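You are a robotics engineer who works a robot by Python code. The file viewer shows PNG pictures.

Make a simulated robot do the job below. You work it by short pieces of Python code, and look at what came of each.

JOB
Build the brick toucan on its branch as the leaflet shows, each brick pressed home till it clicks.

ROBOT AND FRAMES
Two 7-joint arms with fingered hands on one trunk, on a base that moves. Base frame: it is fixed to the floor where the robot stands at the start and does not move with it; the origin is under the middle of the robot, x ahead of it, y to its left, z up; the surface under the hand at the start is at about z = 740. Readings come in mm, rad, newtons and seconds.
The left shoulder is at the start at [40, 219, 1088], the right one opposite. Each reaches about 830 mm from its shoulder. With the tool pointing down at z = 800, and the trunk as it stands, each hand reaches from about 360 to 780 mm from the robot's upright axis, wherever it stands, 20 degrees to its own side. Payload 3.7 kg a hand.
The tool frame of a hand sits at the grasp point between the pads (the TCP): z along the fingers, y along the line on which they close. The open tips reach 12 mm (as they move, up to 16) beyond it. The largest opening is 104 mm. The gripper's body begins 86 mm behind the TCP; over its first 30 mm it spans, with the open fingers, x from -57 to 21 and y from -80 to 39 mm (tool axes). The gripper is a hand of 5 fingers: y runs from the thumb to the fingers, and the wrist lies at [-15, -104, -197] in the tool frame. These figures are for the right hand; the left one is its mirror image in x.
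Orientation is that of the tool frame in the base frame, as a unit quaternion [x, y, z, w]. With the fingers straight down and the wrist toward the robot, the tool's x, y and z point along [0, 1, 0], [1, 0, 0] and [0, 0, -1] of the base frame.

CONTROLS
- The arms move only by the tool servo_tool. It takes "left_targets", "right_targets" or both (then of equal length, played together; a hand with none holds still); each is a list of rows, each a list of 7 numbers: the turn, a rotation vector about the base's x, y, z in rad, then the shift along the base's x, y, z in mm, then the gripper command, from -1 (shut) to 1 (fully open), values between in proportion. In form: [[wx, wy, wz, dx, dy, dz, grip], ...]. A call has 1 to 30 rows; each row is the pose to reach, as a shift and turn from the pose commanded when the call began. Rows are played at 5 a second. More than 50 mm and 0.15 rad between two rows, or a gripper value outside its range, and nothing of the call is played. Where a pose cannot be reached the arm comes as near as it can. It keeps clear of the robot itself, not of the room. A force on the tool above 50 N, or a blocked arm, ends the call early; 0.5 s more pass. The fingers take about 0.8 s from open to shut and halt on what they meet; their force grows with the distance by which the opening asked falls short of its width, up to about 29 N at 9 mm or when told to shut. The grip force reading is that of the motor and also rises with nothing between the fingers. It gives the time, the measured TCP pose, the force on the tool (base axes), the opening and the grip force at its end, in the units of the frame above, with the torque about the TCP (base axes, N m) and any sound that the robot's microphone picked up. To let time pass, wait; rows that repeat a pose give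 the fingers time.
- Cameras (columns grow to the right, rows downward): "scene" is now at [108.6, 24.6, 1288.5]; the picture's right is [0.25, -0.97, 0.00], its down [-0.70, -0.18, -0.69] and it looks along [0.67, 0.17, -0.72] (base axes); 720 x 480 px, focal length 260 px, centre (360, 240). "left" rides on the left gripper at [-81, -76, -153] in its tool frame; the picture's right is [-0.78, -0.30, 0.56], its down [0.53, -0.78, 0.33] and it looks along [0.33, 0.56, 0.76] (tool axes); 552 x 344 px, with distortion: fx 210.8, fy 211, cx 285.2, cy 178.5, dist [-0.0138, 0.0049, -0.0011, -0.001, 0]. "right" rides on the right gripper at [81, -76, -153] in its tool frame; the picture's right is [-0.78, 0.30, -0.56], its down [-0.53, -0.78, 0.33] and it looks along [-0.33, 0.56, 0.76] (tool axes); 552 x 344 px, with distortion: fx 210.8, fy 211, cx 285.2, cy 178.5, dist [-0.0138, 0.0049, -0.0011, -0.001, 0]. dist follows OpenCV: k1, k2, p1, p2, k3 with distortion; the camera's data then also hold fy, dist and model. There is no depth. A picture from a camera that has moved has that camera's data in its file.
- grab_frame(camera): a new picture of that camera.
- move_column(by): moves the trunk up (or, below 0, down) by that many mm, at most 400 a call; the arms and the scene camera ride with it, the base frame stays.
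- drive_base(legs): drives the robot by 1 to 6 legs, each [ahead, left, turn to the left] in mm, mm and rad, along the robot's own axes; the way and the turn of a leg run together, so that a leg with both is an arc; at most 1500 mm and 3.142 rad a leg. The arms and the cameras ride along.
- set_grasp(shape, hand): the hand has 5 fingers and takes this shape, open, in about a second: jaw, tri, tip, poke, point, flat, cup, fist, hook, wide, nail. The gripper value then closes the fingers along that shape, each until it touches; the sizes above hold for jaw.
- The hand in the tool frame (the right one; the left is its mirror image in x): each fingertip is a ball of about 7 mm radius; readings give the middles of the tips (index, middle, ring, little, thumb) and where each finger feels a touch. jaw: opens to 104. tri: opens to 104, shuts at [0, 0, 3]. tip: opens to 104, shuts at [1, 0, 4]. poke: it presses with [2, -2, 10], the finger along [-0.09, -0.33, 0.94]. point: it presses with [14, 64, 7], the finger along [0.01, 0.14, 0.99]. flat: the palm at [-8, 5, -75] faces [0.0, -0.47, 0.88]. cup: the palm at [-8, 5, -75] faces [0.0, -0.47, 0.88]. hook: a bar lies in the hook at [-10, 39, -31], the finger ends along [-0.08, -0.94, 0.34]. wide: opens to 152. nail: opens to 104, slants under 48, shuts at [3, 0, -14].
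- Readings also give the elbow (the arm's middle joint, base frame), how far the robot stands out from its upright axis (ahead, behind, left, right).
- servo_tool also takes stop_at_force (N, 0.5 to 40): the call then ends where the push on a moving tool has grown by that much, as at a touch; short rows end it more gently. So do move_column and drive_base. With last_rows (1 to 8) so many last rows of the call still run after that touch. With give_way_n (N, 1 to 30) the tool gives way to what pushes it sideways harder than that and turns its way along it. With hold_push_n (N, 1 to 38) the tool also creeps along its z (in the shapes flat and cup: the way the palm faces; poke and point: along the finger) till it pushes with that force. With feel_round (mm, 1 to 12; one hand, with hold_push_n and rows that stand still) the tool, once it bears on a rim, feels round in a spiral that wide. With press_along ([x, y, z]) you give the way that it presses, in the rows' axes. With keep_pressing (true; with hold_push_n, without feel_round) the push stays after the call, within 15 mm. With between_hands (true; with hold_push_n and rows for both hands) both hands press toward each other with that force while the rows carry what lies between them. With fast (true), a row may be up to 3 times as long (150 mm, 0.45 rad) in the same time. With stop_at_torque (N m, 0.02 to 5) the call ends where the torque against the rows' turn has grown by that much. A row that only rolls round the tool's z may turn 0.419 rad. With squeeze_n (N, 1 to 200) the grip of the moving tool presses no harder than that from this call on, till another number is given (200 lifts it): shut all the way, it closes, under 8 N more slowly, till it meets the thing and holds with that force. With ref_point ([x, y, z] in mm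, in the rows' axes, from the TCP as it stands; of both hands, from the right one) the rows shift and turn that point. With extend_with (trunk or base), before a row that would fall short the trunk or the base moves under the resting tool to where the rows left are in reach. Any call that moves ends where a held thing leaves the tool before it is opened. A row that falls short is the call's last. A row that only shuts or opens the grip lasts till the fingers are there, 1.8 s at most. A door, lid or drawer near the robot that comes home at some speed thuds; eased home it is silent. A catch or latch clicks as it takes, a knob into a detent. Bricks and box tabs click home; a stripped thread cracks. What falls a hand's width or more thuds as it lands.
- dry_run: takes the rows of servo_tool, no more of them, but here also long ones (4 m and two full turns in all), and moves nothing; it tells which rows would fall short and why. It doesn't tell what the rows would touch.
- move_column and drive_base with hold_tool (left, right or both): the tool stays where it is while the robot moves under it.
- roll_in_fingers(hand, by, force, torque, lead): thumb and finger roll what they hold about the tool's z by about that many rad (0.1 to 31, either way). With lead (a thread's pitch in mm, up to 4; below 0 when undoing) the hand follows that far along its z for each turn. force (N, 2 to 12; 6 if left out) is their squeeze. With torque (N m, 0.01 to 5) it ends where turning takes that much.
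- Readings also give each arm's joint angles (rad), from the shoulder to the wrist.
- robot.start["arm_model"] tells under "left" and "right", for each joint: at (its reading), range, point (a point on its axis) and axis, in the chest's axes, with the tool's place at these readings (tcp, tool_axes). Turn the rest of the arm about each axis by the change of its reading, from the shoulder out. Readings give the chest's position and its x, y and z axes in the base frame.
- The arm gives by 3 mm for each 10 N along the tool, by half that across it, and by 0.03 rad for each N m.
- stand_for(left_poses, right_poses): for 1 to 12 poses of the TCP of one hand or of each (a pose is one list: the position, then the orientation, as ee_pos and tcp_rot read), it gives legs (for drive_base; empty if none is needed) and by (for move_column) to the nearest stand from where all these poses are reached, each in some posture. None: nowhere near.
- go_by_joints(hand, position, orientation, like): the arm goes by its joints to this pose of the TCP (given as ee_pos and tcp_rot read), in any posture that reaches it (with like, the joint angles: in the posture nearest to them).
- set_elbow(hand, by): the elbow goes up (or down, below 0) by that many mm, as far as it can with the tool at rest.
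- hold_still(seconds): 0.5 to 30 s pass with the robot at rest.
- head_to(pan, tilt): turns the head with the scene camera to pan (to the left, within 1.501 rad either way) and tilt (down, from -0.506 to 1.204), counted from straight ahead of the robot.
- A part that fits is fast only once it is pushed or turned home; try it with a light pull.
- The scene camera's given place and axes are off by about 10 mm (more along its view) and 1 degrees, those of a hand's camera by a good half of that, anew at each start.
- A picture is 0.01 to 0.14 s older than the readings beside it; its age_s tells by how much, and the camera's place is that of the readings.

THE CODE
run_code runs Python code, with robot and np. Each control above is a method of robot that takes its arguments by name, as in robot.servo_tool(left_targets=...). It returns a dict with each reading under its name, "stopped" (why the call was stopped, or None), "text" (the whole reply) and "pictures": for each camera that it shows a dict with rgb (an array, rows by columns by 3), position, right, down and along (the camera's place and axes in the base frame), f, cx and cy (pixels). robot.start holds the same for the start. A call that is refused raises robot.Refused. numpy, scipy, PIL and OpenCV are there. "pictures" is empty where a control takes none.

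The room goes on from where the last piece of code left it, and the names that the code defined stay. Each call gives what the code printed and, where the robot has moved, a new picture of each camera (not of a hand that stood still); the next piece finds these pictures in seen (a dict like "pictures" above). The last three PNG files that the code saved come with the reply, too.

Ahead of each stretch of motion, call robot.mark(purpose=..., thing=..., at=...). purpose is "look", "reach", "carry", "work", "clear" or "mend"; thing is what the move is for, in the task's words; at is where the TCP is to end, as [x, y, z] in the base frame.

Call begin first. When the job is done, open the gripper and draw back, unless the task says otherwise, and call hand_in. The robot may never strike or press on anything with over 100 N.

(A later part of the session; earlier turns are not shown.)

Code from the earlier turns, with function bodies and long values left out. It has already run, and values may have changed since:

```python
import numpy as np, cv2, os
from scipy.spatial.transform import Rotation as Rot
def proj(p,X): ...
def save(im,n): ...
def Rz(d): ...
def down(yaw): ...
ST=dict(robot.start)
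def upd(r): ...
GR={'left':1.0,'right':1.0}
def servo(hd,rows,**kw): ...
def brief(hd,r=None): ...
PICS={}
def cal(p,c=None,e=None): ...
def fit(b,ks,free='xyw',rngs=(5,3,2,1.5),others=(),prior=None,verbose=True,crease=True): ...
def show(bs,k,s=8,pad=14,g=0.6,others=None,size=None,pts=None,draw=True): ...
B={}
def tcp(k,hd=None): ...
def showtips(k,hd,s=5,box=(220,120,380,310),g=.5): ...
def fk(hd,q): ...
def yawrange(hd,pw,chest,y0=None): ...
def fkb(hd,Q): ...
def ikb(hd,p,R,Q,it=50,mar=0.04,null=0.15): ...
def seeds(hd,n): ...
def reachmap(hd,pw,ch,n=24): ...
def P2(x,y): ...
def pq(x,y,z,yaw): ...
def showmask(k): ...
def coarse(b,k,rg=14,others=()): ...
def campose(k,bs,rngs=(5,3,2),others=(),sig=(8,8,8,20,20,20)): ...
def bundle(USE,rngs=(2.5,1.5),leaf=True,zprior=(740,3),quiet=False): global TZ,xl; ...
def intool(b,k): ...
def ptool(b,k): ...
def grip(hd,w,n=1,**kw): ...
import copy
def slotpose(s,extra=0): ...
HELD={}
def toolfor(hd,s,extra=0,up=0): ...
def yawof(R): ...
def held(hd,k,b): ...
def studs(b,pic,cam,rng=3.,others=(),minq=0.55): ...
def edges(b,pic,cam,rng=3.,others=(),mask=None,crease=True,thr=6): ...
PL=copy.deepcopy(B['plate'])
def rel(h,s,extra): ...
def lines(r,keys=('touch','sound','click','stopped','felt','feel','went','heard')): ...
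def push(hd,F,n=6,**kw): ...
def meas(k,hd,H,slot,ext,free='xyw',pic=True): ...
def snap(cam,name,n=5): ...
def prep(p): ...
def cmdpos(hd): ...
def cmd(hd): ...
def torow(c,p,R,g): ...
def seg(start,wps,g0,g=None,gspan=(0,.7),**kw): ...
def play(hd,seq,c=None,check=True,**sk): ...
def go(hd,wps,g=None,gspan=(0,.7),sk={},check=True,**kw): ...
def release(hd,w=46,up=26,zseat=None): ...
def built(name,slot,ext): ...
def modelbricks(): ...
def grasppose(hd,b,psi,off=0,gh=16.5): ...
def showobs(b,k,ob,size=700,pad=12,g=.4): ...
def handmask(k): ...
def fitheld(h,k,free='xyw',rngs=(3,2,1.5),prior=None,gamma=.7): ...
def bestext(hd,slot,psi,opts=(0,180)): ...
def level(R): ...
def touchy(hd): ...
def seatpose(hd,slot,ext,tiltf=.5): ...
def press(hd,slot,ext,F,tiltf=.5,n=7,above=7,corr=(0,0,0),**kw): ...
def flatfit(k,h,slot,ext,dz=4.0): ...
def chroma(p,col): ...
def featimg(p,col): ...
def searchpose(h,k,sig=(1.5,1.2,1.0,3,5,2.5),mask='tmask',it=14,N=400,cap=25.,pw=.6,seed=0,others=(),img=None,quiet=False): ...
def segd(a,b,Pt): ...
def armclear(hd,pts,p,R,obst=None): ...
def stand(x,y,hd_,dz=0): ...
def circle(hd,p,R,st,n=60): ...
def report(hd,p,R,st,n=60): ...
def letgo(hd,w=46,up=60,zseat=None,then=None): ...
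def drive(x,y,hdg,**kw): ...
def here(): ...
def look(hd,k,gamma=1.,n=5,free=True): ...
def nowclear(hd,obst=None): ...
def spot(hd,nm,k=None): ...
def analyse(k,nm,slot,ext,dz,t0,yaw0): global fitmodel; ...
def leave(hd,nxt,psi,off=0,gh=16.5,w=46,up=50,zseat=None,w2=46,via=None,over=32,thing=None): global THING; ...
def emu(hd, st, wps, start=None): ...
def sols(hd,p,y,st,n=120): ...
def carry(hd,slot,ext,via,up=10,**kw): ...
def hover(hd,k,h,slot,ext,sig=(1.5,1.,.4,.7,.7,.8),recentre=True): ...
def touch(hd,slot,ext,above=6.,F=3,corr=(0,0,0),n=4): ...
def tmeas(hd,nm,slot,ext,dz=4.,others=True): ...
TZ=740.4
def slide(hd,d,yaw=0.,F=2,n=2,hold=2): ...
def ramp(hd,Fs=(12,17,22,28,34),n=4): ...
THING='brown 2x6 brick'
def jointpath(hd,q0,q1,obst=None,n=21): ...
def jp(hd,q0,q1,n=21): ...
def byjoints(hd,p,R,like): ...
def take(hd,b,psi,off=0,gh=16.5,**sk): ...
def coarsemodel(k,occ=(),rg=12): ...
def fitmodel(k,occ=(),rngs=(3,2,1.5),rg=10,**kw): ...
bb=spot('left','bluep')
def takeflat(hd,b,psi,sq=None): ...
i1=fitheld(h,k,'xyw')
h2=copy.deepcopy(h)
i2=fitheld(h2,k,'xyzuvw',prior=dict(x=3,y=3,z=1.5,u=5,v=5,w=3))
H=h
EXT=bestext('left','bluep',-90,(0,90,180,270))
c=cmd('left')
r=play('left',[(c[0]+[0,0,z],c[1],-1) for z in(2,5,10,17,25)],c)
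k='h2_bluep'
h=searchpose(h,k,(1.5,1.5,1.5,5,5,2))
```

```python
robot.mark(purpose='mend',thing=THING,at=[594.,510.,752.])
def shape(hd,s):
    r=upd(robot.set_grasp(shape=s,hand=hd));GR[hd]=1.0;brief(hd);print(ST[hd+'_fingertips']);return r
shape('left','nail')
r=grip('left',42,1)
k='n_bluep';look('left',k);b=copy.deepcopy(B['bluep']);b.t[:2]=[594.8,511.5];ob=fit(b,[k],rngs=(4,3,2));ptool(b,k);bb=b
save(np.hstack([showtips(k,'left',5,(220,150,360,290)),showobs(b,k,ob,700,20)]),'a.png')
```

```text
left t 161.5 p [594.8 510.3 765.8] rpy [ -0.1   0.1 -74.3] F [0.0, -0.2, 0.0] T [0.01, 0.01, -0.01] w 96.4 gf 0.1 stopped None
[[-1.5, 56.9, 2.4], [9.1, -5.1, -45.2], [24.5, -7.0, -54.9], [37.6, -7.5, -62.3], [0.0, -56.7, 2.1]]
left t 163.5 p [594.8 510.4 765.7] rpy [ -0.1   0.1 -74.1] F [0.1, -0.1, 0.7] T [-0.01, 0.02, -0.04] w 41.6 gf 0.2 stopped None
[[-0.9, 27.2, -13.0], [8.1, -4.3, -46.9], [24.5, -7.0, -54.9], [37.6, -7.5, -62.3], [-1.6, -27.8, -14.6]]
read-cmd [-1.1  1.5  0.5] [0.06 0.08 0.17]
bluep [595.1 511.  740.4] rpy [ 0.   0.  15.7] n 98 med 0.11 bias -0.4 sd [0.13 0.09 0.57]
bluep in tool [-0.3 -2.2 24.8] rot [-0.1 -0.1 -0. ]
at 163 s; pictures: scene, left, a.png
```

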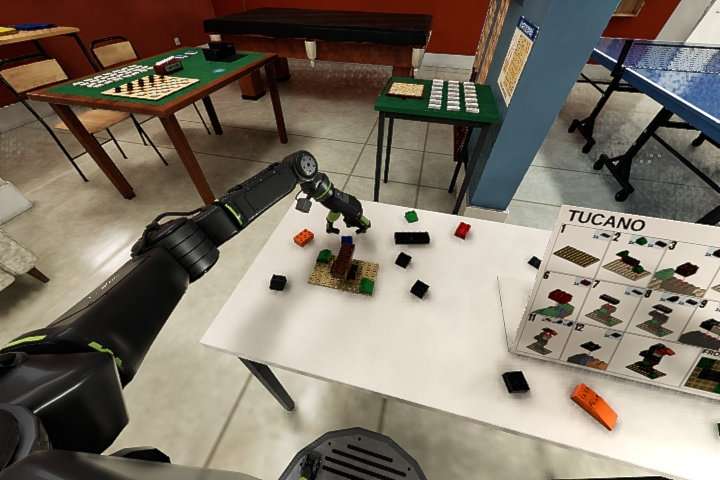

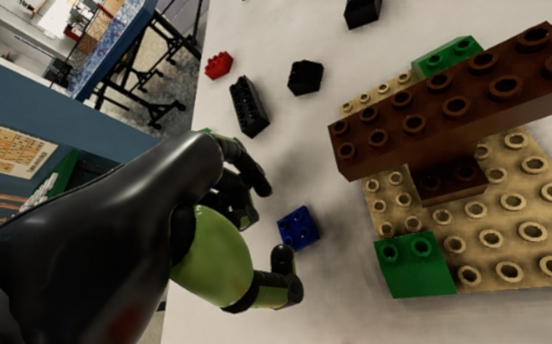

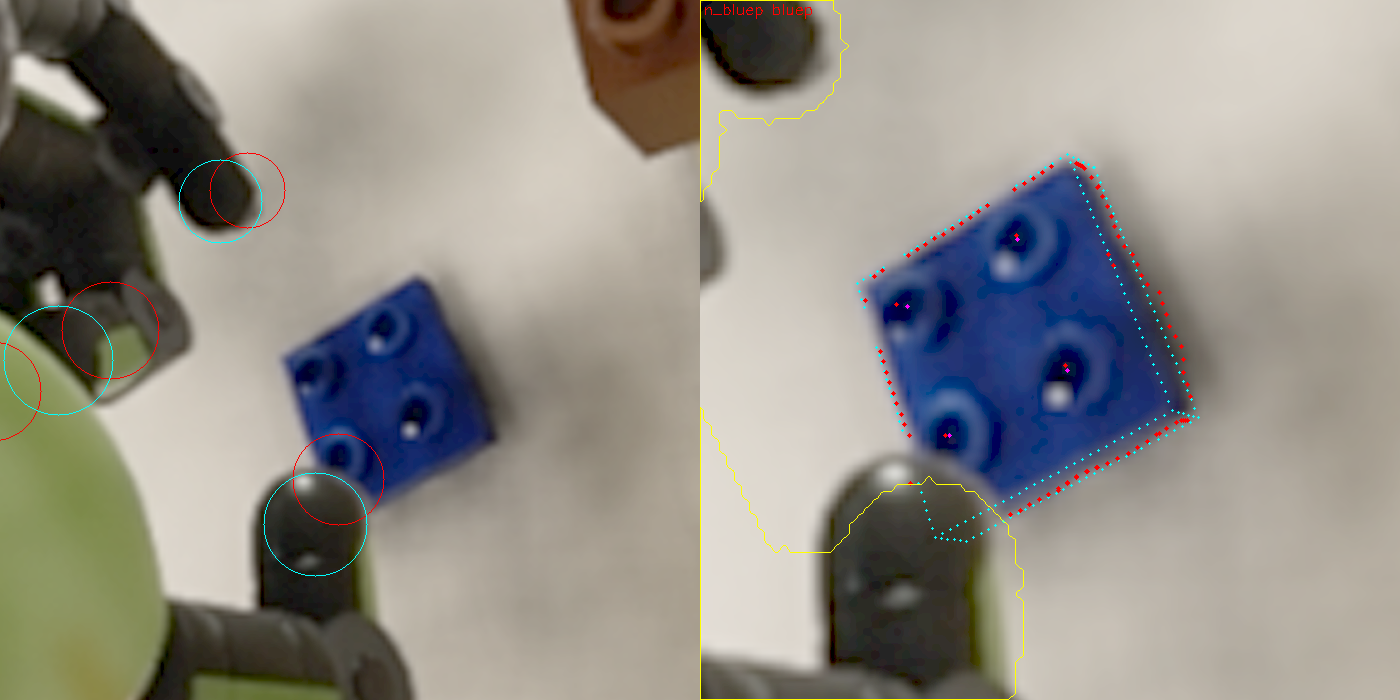

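```python
def takenail(hd,b,psi,sq=5):
    T=np.array(ST[hd+'_fingertips']);mid=(T[0]+T[4])/2;R=down(psi);c=cmd(hd)
    gp=b.t+[0,0,12]-R@[mid[0]*1.3,-.8,mid[2]]
    r=play(hd,seg(c,[(np.r_[gp[:2],c[0][2]-6],R),(gp,R)],GR[hd],vmax=10,acc=6,wmax=.05,blend=4),c,stop_at_force=4)
    r=push(hd,3,5)
    r=servo(hd,[[0,0,0,0,0,0,-1.]]*2,hold_push_n=3,squeeze_n=sq);brief(hd);lines(r);print(ST[hd+'_fingertips'])
takenail('left',bb,bb.yaw-90)
k='h3_bluep';look('left',k,free=False);h=copy.deepcopy(bb);h=searchpose(h,k,(2,2,.5,2,2,2));save(show([h],k,size=700,pad=20,g=.45),'a.png')
```

```text
left t 165.0 p [597.4 511.4 738.9] rpy [ -0.1   0.1 -74.1] F [-0.6, 0.2, -0.4] T [0.03, -0.02, 0.03] w 42.8 gf 0.0 stopped None
left t 166.5 p [596.9 510.5 733.4] rpy [ -0.2  -0.1 -74.3] F [-0.9, -1.0, 1.9] T [-0.05, -0.04, -0.03] w 42.9 gf 0.1 stopped None
    left_touch: [[-4.3, 24.0, -7.4], -, -, -, -]
left t 168.0 p [596.1 510.5 731.8] rpy [ -0.2   0.  -74.3] F [-0.2, 0.2, 2.0] T [-0.02, -0.03, -0.03] w 29.0 gf 4.8 stopped None
    left_touch: [[-3.5, 13.3, -10.1], -, -, -, [-1.4, -20.8, -13.6]]
[[-2.6, 16.8, -14.2], [8.1, -4.3, -46.9], [24.9, -7.2, -56.3], [36.0, -8.2, -62.4], [-1.1, -27.3, -14.9]]
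search [-0.6 -5.9  0.9 -1.2  1.7  1.8] score [210.2] from [99.] bluep in tool [-1.8 -7.  -7.7] rot [-1.2 -1.9 -1.8]
at 168 s; pictures: scene, left, a.png
```

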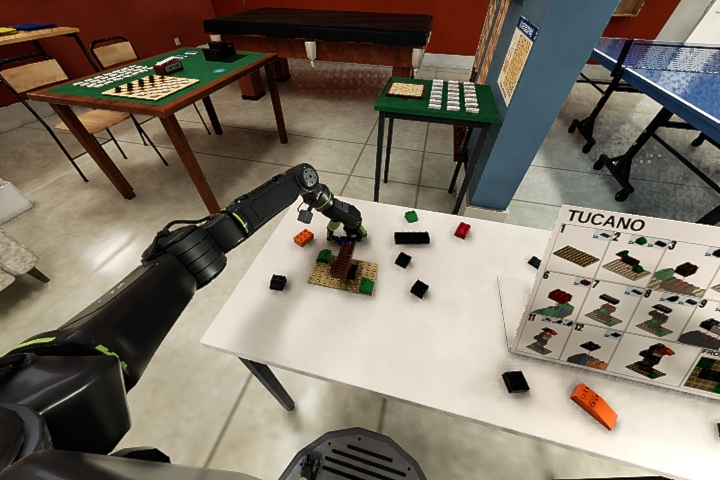

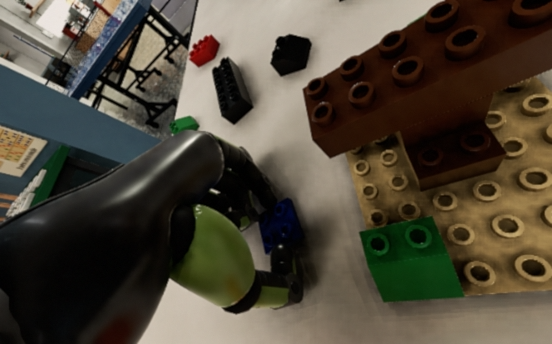

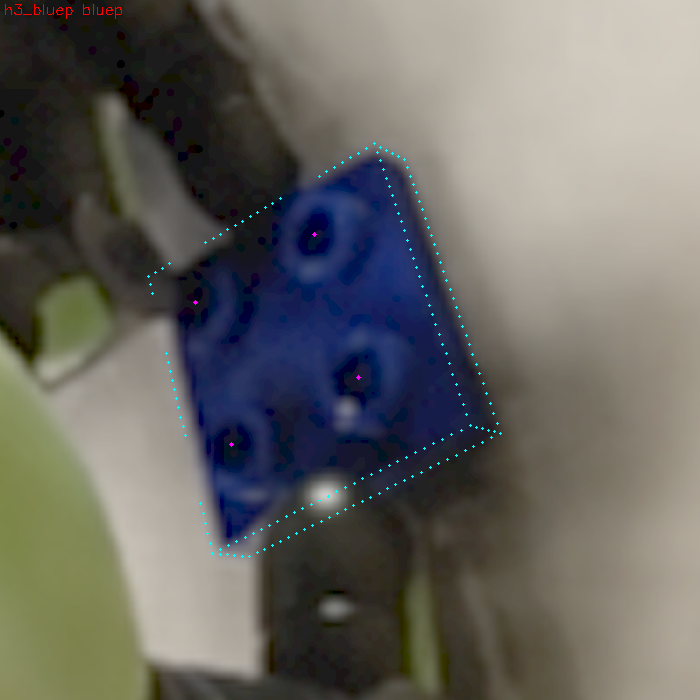

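```python
HELD['left']=intool(h,'h3_bluep');H=h
robot.mark(purpose='carry',thing=THING,at=toolfor('left','bluep',EXT)[0].tolist())
c=cmd('left');print(c[0])
r=play('left',[(c[0]+[0,0,z],c[1],-1) for z in(4,12,20,28,36)],c);print(ST['left_fingertips'])
k='h4_bluep';look('left',k);h=held('left',k,H);h=searchpose(h,k,(1.5,2.5,1.,5,7,2));save(show([h],k,size=700,pad=20,g=.45),'a.png')
```

```text
[596.59336322 511.18711963 731.        ]
left t 169.4 p [597.5 510.9 766. ] rpy [ -0.1   0.2 -74.3] F [-0.1, 0.0, 0.4] T [0.01, 0.0, 0.01] w 26.0 gf 5.5 stopped None
    left_touch: [[-1.4, 11.5, -9.9], -, -, -, [0.1, -21.2, -10.0]]
[[-3.3, 16.7, -12.8], [8.2, -3.3, -57.2], [24.7, -6.1, -63.0], [37.1, -6.1, -68.8], [-1.2, -25.2, -15.3]]
read-cmd [ 1.  -0.  -0.9] [0.21 0.14 0.  ]
search [ 1.5 -0.  -0.3  6.4  7.6 -3.4] score [201.5] from [110.4] bluep in tool [-2.1 -5.6 -8.1] rot [ 5.3 -9.5  1. ]
at 169 s; pictures: scene, left, a.png
```

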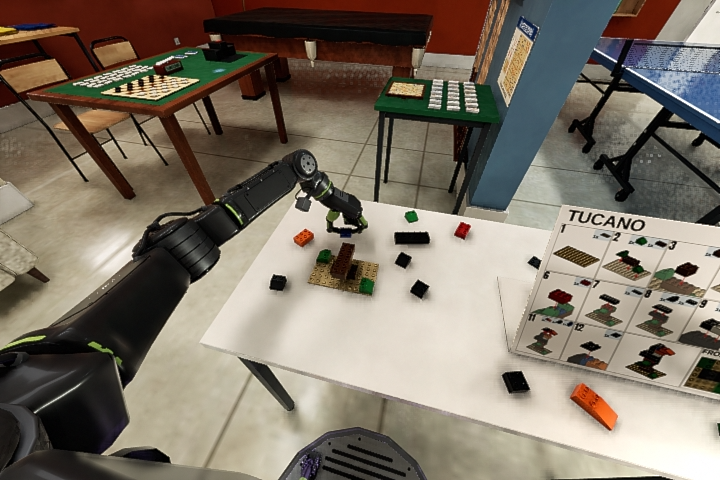

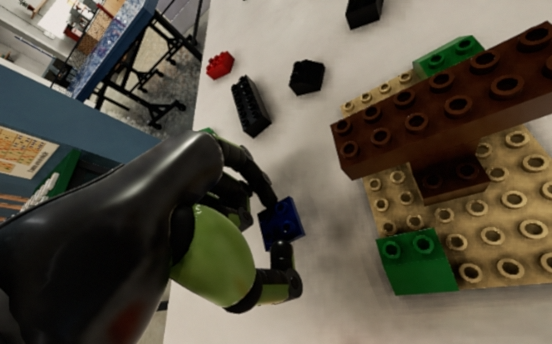

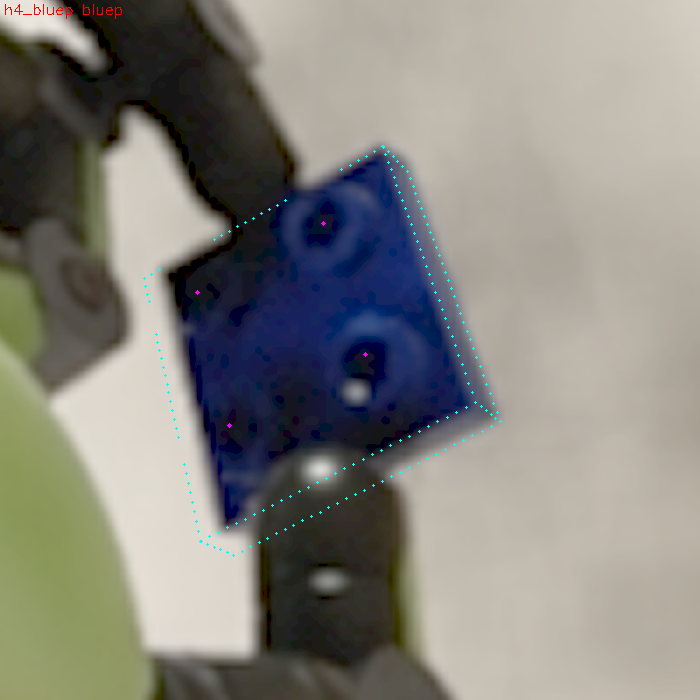

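```python
def handmask(k):
    p=PICS[k];hd=p['cam'];m=np.zeros((344,552),np.uint8);tp,R=tcp(k);cam=cal(p);sh=p['st'][hd+'_shape']
    T=np.array(p['st'][hd+'_fingertips'])
    def sg(a,b,r0,r1):
        for u in np.linspace(0,1,14):
            w=(np.array(a)*(1-u)+np.array(b)*u)@R.T+tp;q=proj(cam,w);rr=(r0*(1-u)+r1*u)*cam['f']/((w-cam['position'])@cam['along'])
            cv2.circle(m,(int(round(q[0])),int(round(q[1]))),int(rr+1),255,-1)
    if hd=='left': poly=[(0,215),(130,160),(185,127),(215,130),(227,155),(222,185),(235,200),(234,215),(252,233),(264,256),(272,270),(262,300),(240,310),(170,280),(140,344),(0,344)]
    else: poly=[(552,215),(440,190),(375,138),(340,134),(325,160),(330,190),(318,200),(303,222),(299,255),(310,262),(365,250),(410,344),(552,344)]
    cv2.fillPoly(m,[np.array(poly)],255);t=T[4]
    if sh=='nail' and t[2]<-8:
        mid=t+[0,-24,-8];sg(t+[0,1.5,0],mid,7.3,8.5);sg(mid,[t[0],t[1]-22,-55],9,11);p['tmask']=m.copy()
        t=T[0];mid=t+[0,20,-12];sg(t,mid,7.5,9);sg(mid,[t[0],32,-68],10,11);sg(T[1],T[1]+[0,14,8],10,10)
    else:
        mid=np.array([t[0],t[1]-10,-20.]);sg(t+[0,-2.5,1],mid,7.5,8.5);sg(mid,[t[0],t[1]*.6-26,-50],8.5,11);p['tmask']=m.copy()
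        for i in(0,1):
            t=T[i]
            if t[2]>-20: mid=np.array([t[0],t[1]*.7+20,-30.]);sg(t,mid,7.5,10);sg(mid,[t[0],28,-68],10,11)
            else: sg(t,t+[0,14,8],10,10)
    p['mask']=m;return m
k='h4_bluep';handmask(k);ims=[]
Rflat=down(bb.yaw-90).T@bb.R
for sig in((2,2,1,.01,.01,3),(2,2,1,5,7,3)):
    HELD['left']=(Rflat,np.array([-2,-5.,-8.6]));h=held('left',k,H);h=searchpose(h,k,sig,img=featimg(PICS[k],'k'),mask='mask',pw=.3);ims.append(show([h],k,size=700,pad=14,g=.45))
    if sig[3]<1: hflat=intool(h,k)
save(np.hstack(ims),'b.png');HELD['left']=hflat
c=cmd('left');r=carry('left','bluep',EXT,[(c[0]+[0,0,50],c[1]),(np.array([560,500,830.]),down(-80))],up=11,top=22,vmax=25,acc=8)
k='o_bluep';look('left',k,n=8);h=searchpose(held('left',k,H),k,(1.5,1.5,.5,2,3,2));fitmodel(k,[h]);rel(h,'bluep',EXT)
save(np.hstack([show([h],k,size=700,pad=14,g=.45),show([PL,h]+modelbricks(),k,size=700,pad=6)]),'a.png')
```

```text
search [-1.6 -0.1  0.2  0.   0.   1.6] score [194.6] from [144.] bluep in tool [-3.6 -5.1 -8.4] rot [ 0.  -0.  -1.6]
search [ 0.6  0.8  1.  -0.7  4.9  1.7] score [205.9] from [144.] bluep in tool [-2.3 -4.4 -7.3] rot [-0.6 -4.9 -1.7]
left t 172.0 p [485.3 481.1 807.7] rpy [ -0.1   0.2 -86.8] F [0.2, 0.1, 0.3] T [0.01, -0.04, -0.01] w 26.0 gf 5.1 stopped None
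    left_touch: [[0.8, 12.1, -8.4], -, -, -, [0.8, -20.2, -8.9]]
read-cmd [-1.3  1.1  0.8] [ 0.23  0.12 -0.05]
search [ 2.1 -1.4  0.2  2.4  6.8 -1.1] score [199.9] from [167.9] bluep in tool [-2.9 -5.9 -7.9] rot [ 2.5 -6.7 -0.7]
coarse (np.float64(2.0), np.float64(-1.0)) model [484.8 484.8 741.2] [-0.0, -0.31, -88.23] n 656 med 0.07 sd [0.1  0.05 0.19 0.1  0.13 0.06 0.07]
  off slot: world [-1.4  0.7  9.6] rot [ 3.1 -6.6  0.7]
at 172 s; pictures: scene, left, b.png, a.png
```

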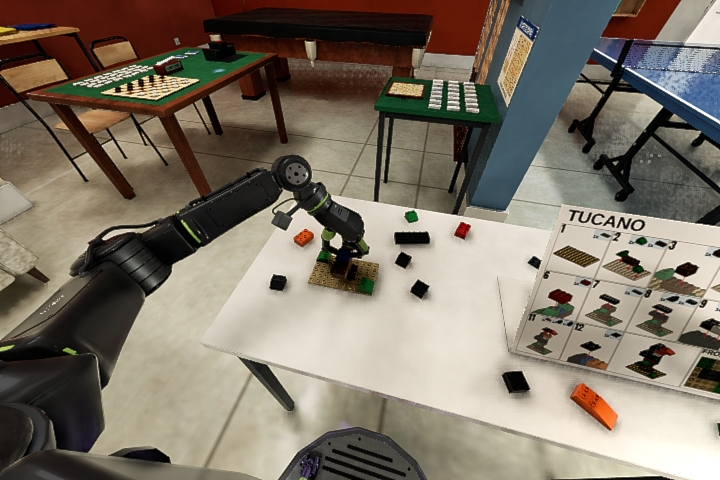

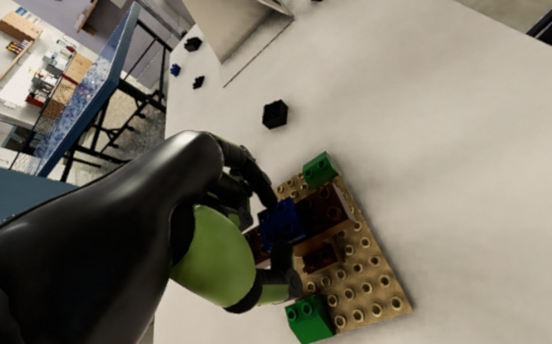

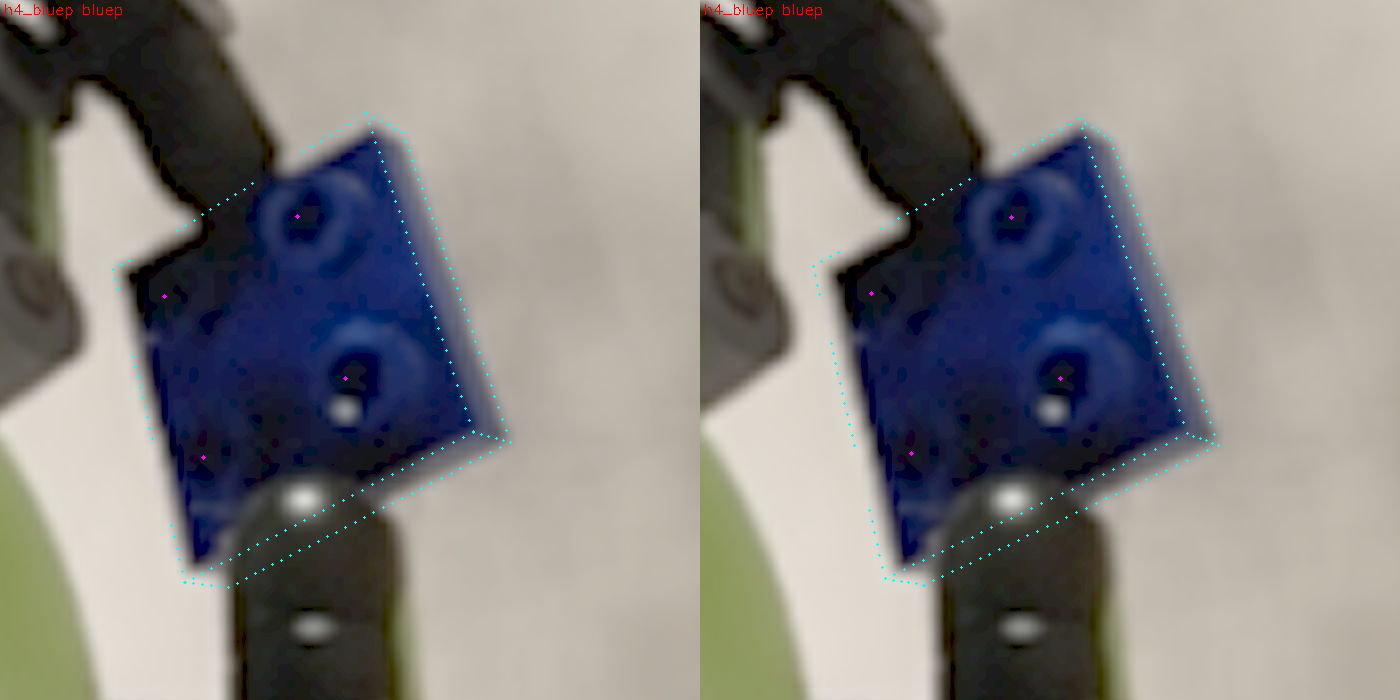

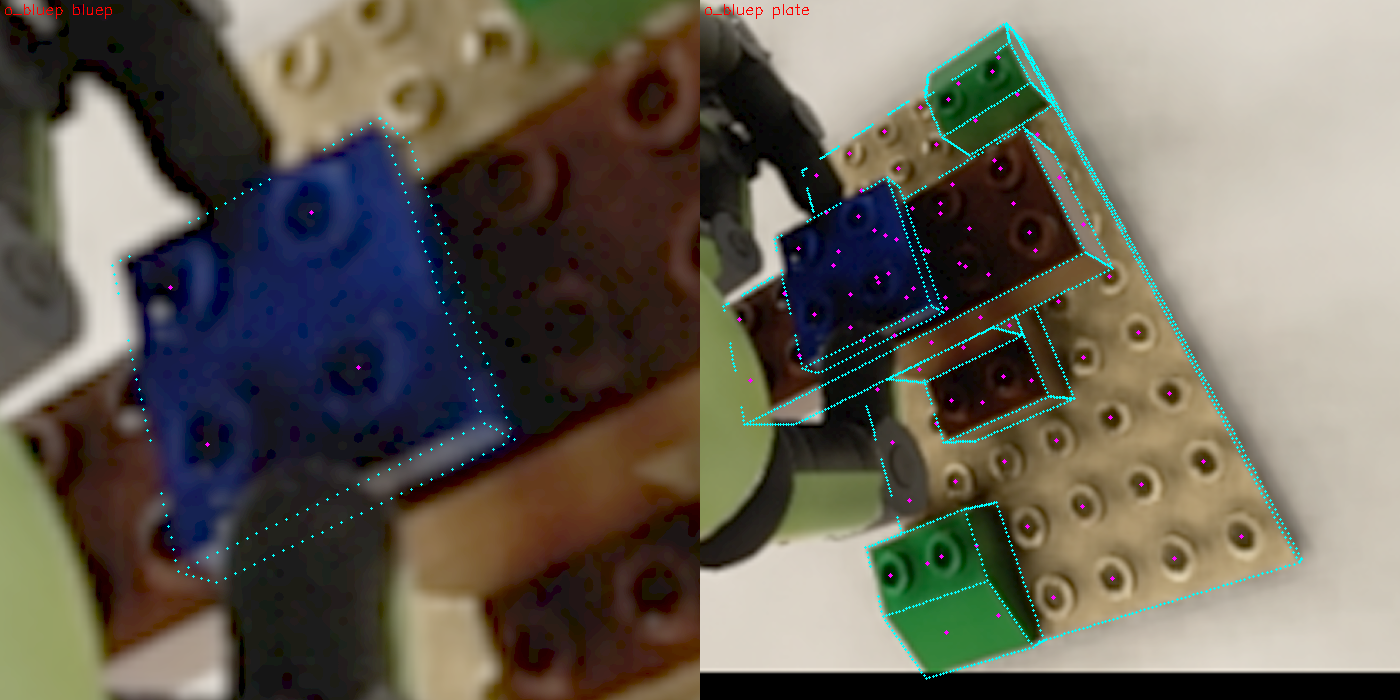

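```python
brief('left');print(ST['left_fingertips']);print(cmd('left'))
r=robot.grab_frame(camera='left');a=r['pictures']['left']['rgb']
r=robot.grab_frame(camera='scene');b=r['pictures']['scene']['rgb']
from PIL import Image
Image.fromarray(a).resize((1104,688),Image.LANCZOS).save('a.png');Image.fromarray(b).resize((1440,960),Image.LANCZOS).save('b.png')
save(show([PL,h]+modelbricks(),'o_bluep',size=900,pad=10),'c.png')
```

```text
left t 172.0 p [485.3 481.1 807.7] rpy [ -0.1   0.2 -86.8] F [0.2, 0.1, 0.3] T [0.01, -0.04, -0.01] w 26.0 gf 5.1 stopped None
[[-3.3, 16.7, -12.8], [8.2, -3.3, -57.2], [24.7, -6.1, -63.0], [37.1, -6.1, -68.8], [-1.2, -25.2, -15.3]]
(array([486.63671505, 480.04243331, 806.89526849]), array([[ 9.98399625e-01,  5.65477025e-02, -7.39028371e-04],
       [ 5.65486818e-02, -9.98398891e-01,  1.37909672e-03],
       [-6.59860355e-04, -1.41868073e-03, -9.99998776e-01]]))
at 172 s; pictures: scene, a.png, b.png, c.png
```

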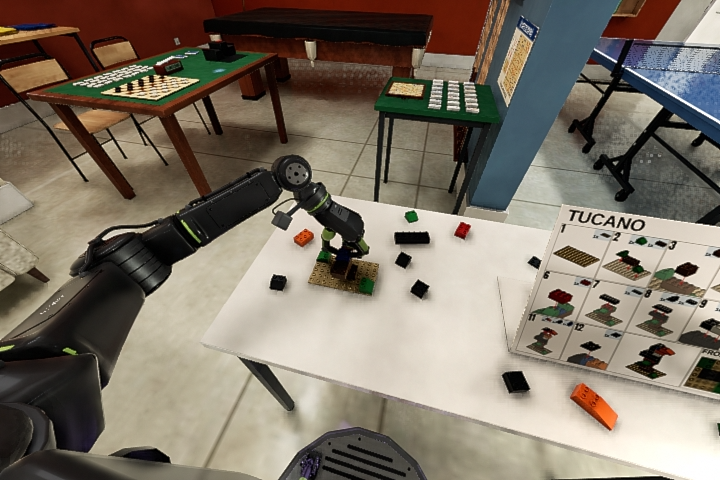

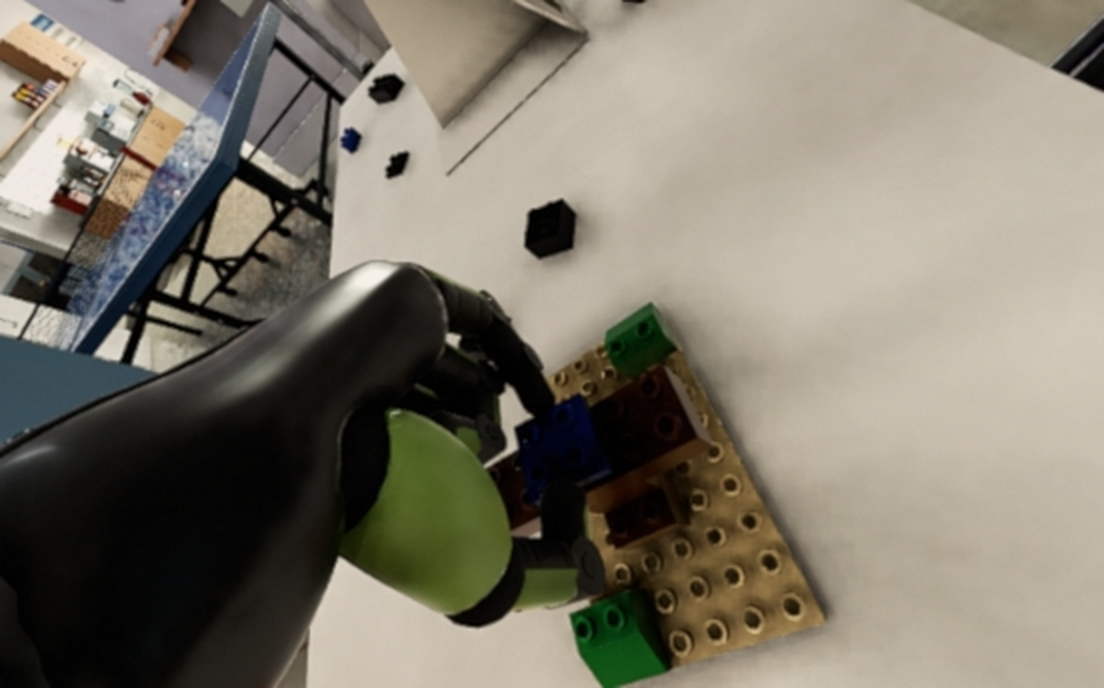

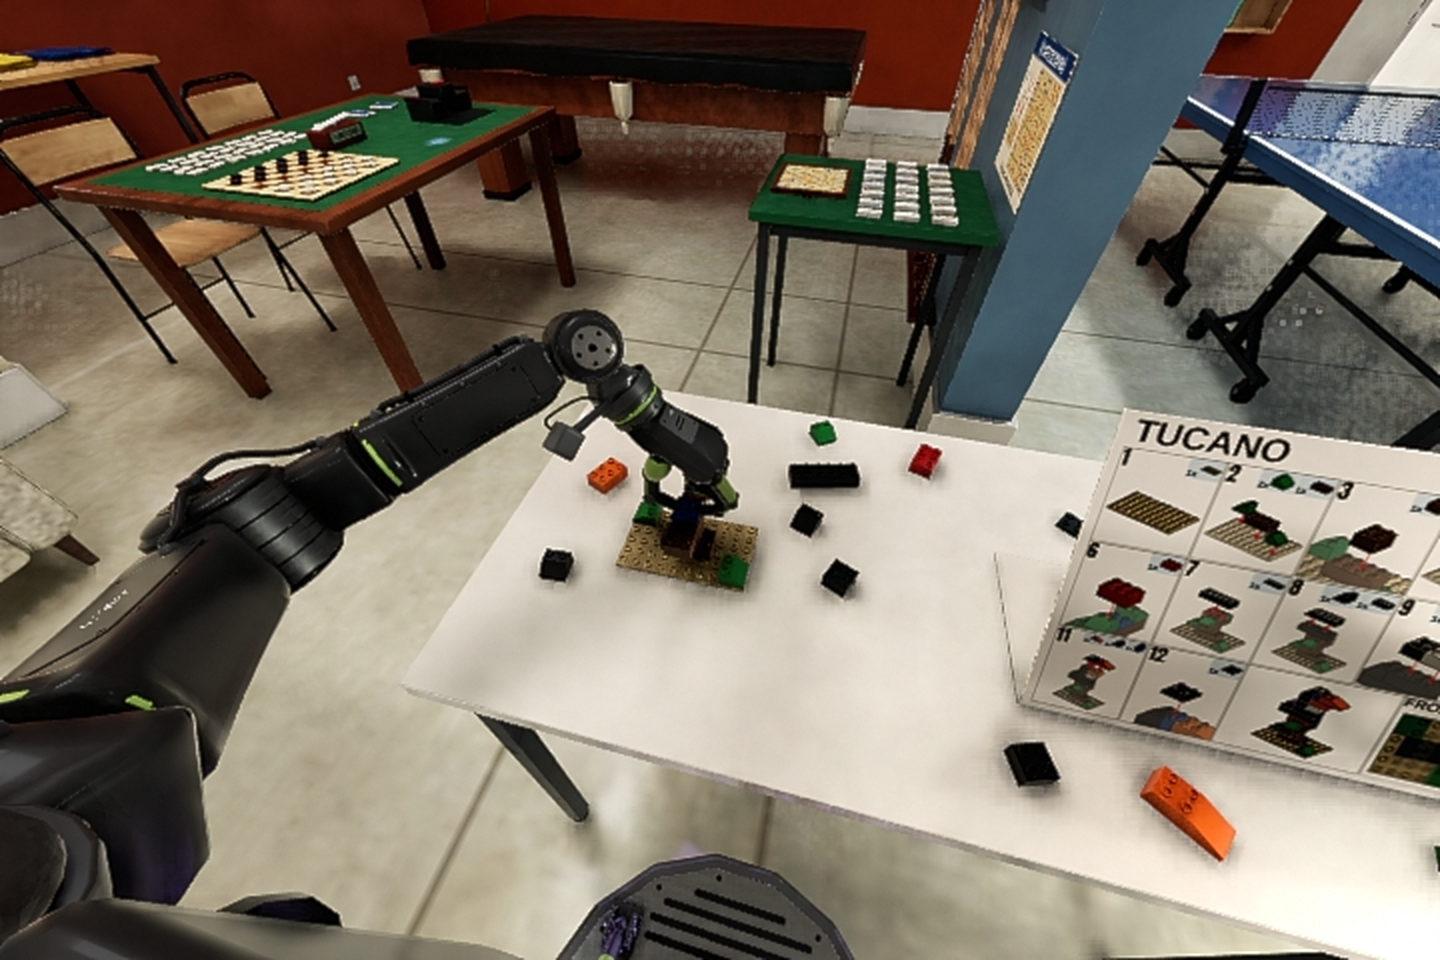

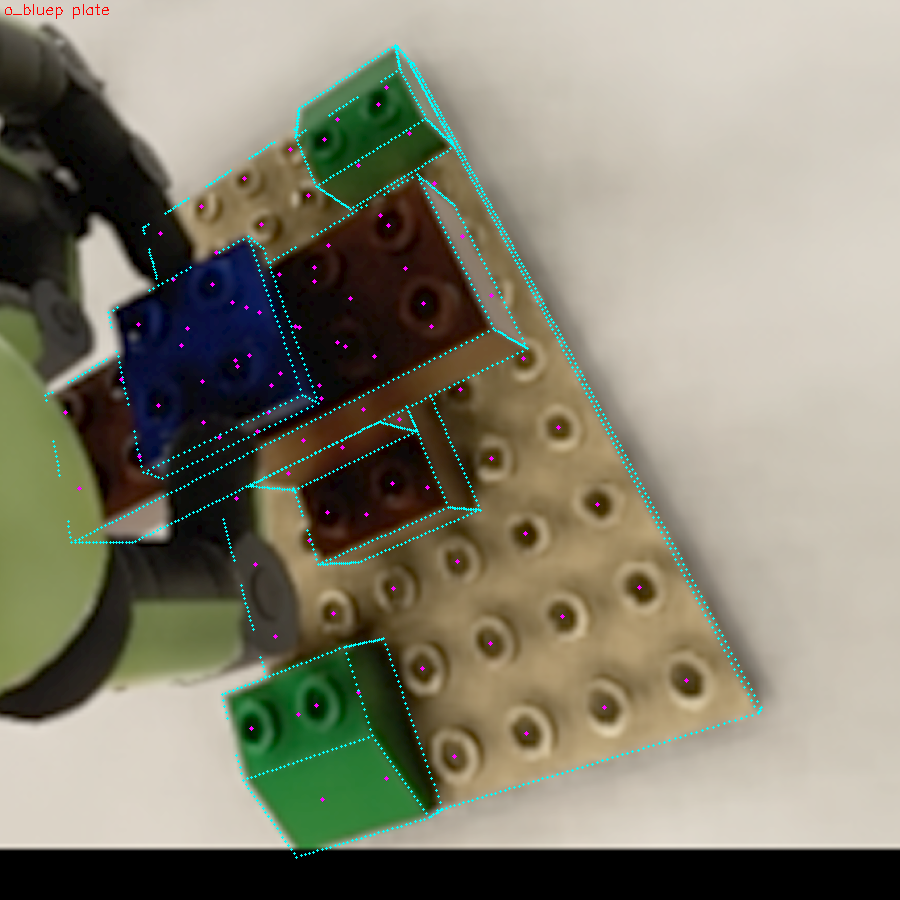

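```python
Rt,tt=intool(h,'o_bluep');print(tt,Rot.from_matrix(np.diag([1,-1,-1])@Rt).as_euler('xyz',degrees=True))
hf=copy.deepcopy(h);yaw_=np.degrees(np.arctan2(h.R[1,0],h.R[0,0]));cen=h.t+h.R@[0,0,3.2];hf.R=Rz(yaw_);hf.t=cen-[0,0,3.2]
HELD['left']=intool(hf,'o_bluep');print(HELD['left'][1]);rel(hf,'bluep',EXT)
print(seatpose('left','bluep',EXT,0)[0],cmd('left')[0])
```

```text
[-2.91413306 -5.94716561 -7.85831815] [ 2.50956385 -6.72231506 -0.70587818]
[-3.28794415 -5.80713109 -7.83327456]
  off slot: world [-1.8  0.5  9.6] rot [0.3 0.  0.8]
[488.33230217 479.45272458 797.35470043] [486.63671505 480.04243331 806.89526849]
at 172 s; pictures: scene
```

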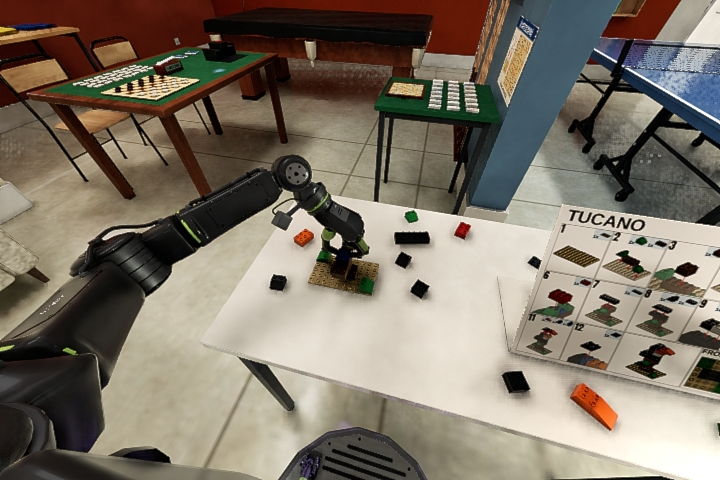

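```python
r=touch('left','bluep',EXT,above=6.5,F=2,n=4)
off,ya=tmeas('left','bluep','bluep',EXT,dz=4)
print(off,ya)
```

```text
seat [488.3 479.5 797.4] [  0.     0.   -87.51]
left t 172.6 p [488.2 479.4 804.4] rpy [ -0.   -0.2 -87.4] F [-0.3, 0.3, 0.4] T [0.0, 0.0, -0.02] w 26.0 gf 4.8 stopped None
    left_touch: [[-0.3, 12.0, -8.8], -, -, -, [1.2, -19.9, -9.1]]
left t 173.6 p [486.9 480.9 803.2] rpy [  0.1  -0.2 -87.4] F [0.6, -0.5, 2.3] T [0.02, 0.0, -0.05] w 26.1 gf 5.4 stopped None
    left_touch: [[-1.0, 12.3, -9.3], -, -, -, [0.2, -20.0, -9.5]]
above seat 5.8
coarse (np.float64(-2.0), np.float64(1.0)) model [482.8 486.3 740.2] [-0.02, -0.22, -88.2] n 647 med 0.08 sd [0.1  0.06 0.19 0.09 0.11 0.06 0.08]
t6_bluep off [ 1.77 -0.88] [ 1.55 -1.42] yaw -0.0 -0.4 tcp over seat -1.0 bluep in tool [-2.3 -4.3 -5. ] rot [ 0.   0.1 -1.3]
[ 1.65689999 -1.14768729] -0.22999452295860673
at 174 s; pictures: scene, left, a.png
```

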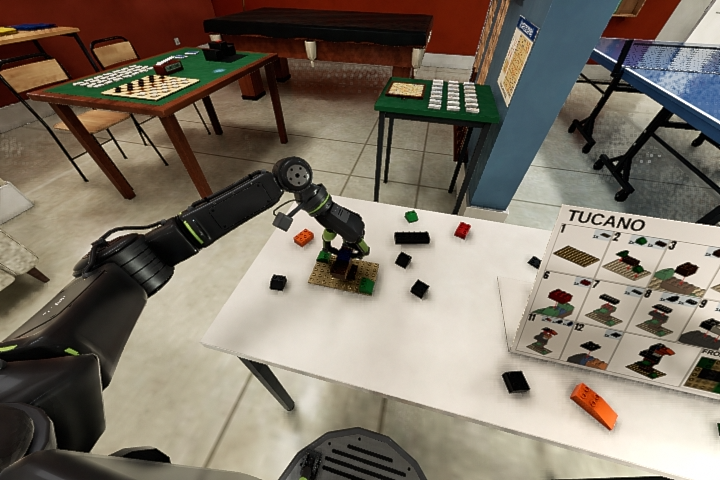

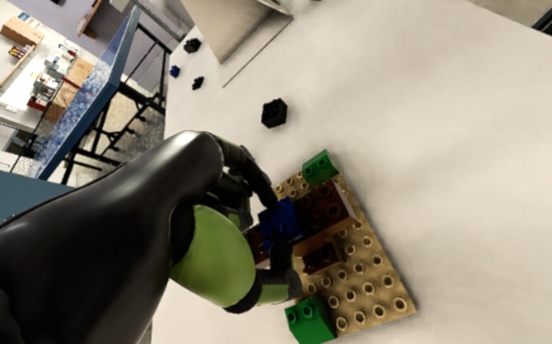

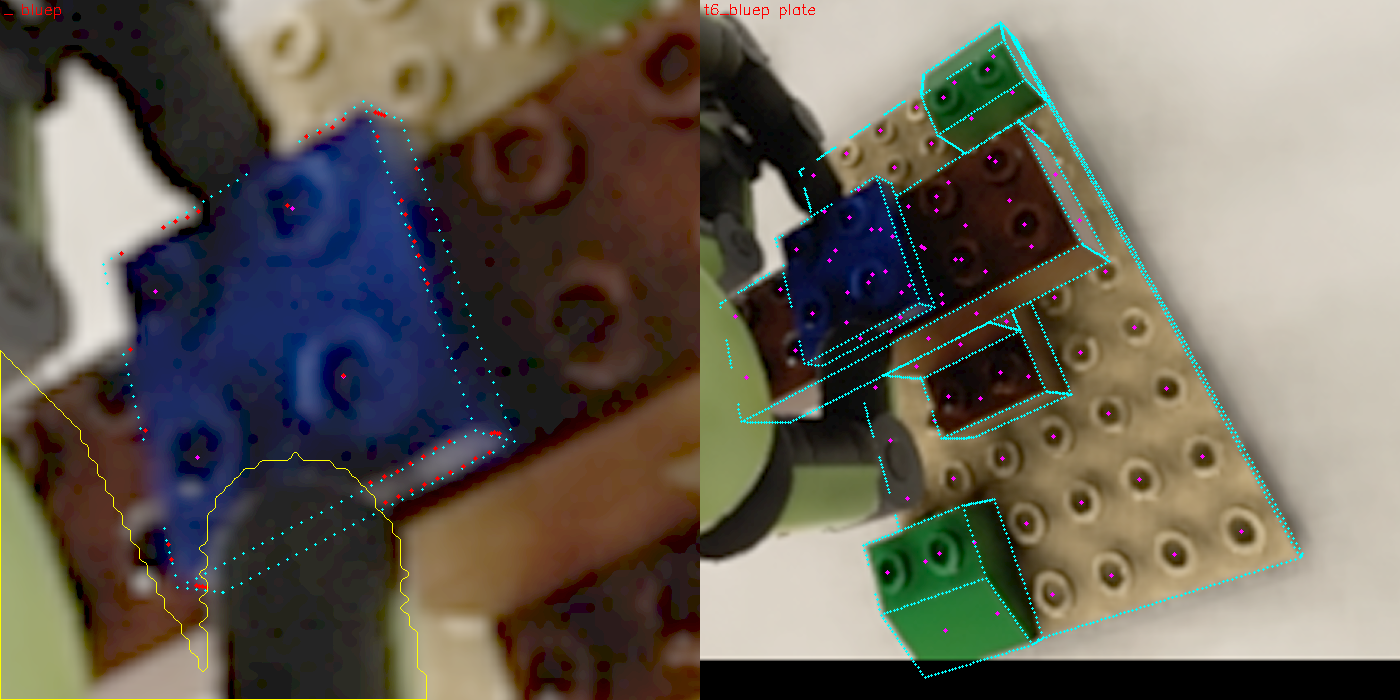

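```python
r=push('left',5,4)
off,ya=tmeas('left','bluep','bluep',EXT,dz=4)
print(off,ya)
```

```text
left t 174.6 p [487.6 479.4 802.8] rpy [  0.1  -0.1 -87.5] F [0.1, 0.0, 3.7] T [0.04, 0.0, 0.0] w 26.7 gf 5.1 stopped None
    left_touch: [[0.1, 11.9, -9.2], -, -, -, [1.3, -20.2, -10.3]]
coarse (np.float64(0.0), np.float64(0.0)) model [482.6 486.7 739.5] [-0.12, -0.25, -88.23] n 640 med 0.08 sd [0.1  0.05 0.19 0.09 0.12 0.06 0.08]
t7_bluep off [ 1.61 -1.18] [ 1.6  -1.58] yaw 2.0 1.1 tcp over seat -0.7 bluep in tool [-3.  -6.1 -4.7] rot [-0.1  0.2  0.3]
[ 1.60673081 -1.37880292] 1.551906167877866
at 175 s; pictures: scene, a.png
```

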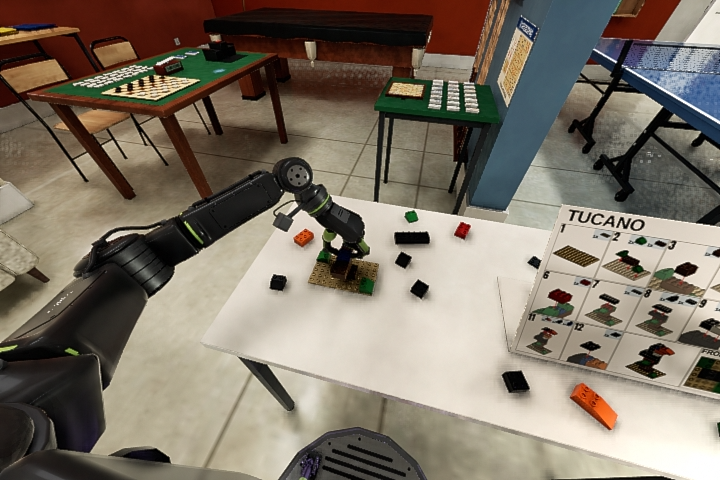

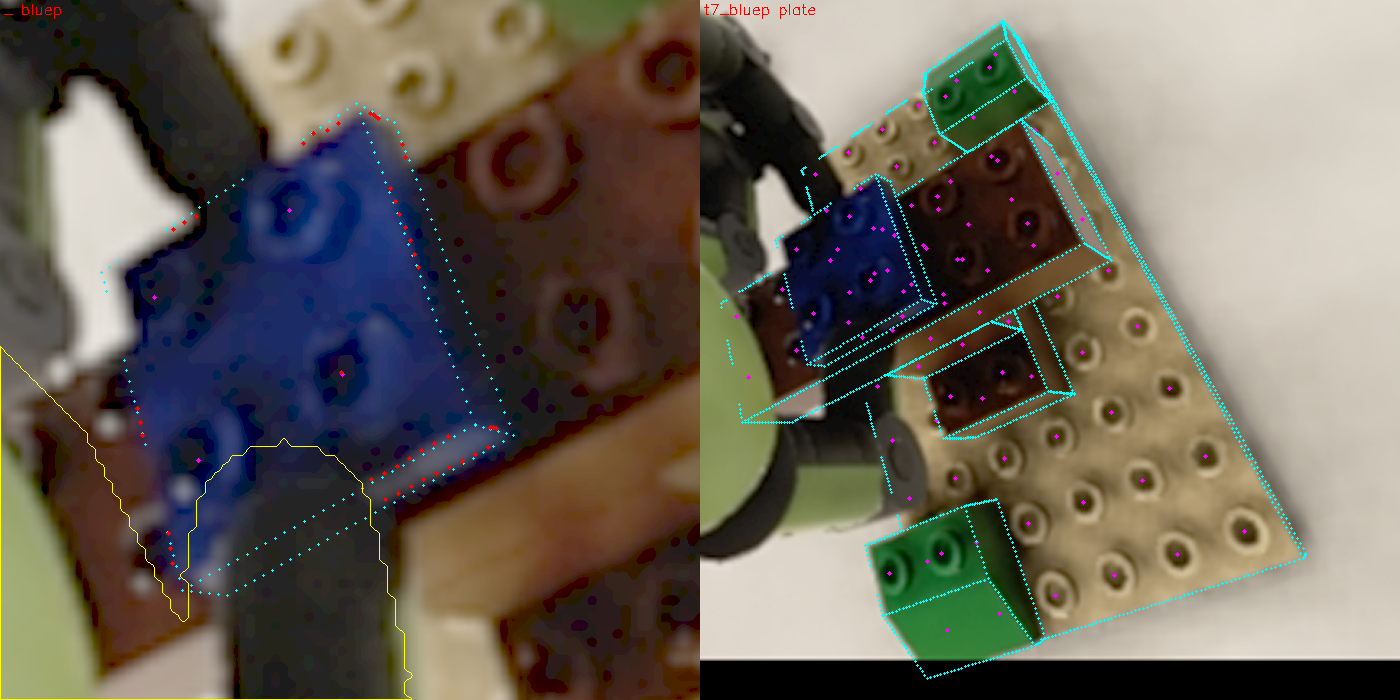

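```python
r=slide('left',[-1.7,1.5],-0.7,F=2,n=2,hold=2)
off,ya=tmeas('left','bluep','bluep',EXT,dz=4)
print(off,ya)
```

```text
left t 175.6 p [486.  481.9 801.6] rpy [  0.    0.  -87.9] F [0.6, 0.3, 1.4] T [0.01, 0.0, -0.01] w 26.6 gf 5.3 stopped None
coarse (np.float64(0.0), np.float64(-1.0)) model [482.5 485.7 740.5] [-0.09, -0.15, -88.34] n 601 med 0.07 sd [0.09 0.05 0.18 0.08 0.1  0.06 0.08]
t8_bluep off [-0.55  0.32] [-0.52  0.46] yaw -1.0 0.4 tcp over seat -2.9 bluep in tool [-3.7 -4.5 -6.9] rot [-0.1  0.1  0. ]
[-0.53856776  0.39031668] -0.2602973438492701
at 176 s; pictures: scene, a.png
```

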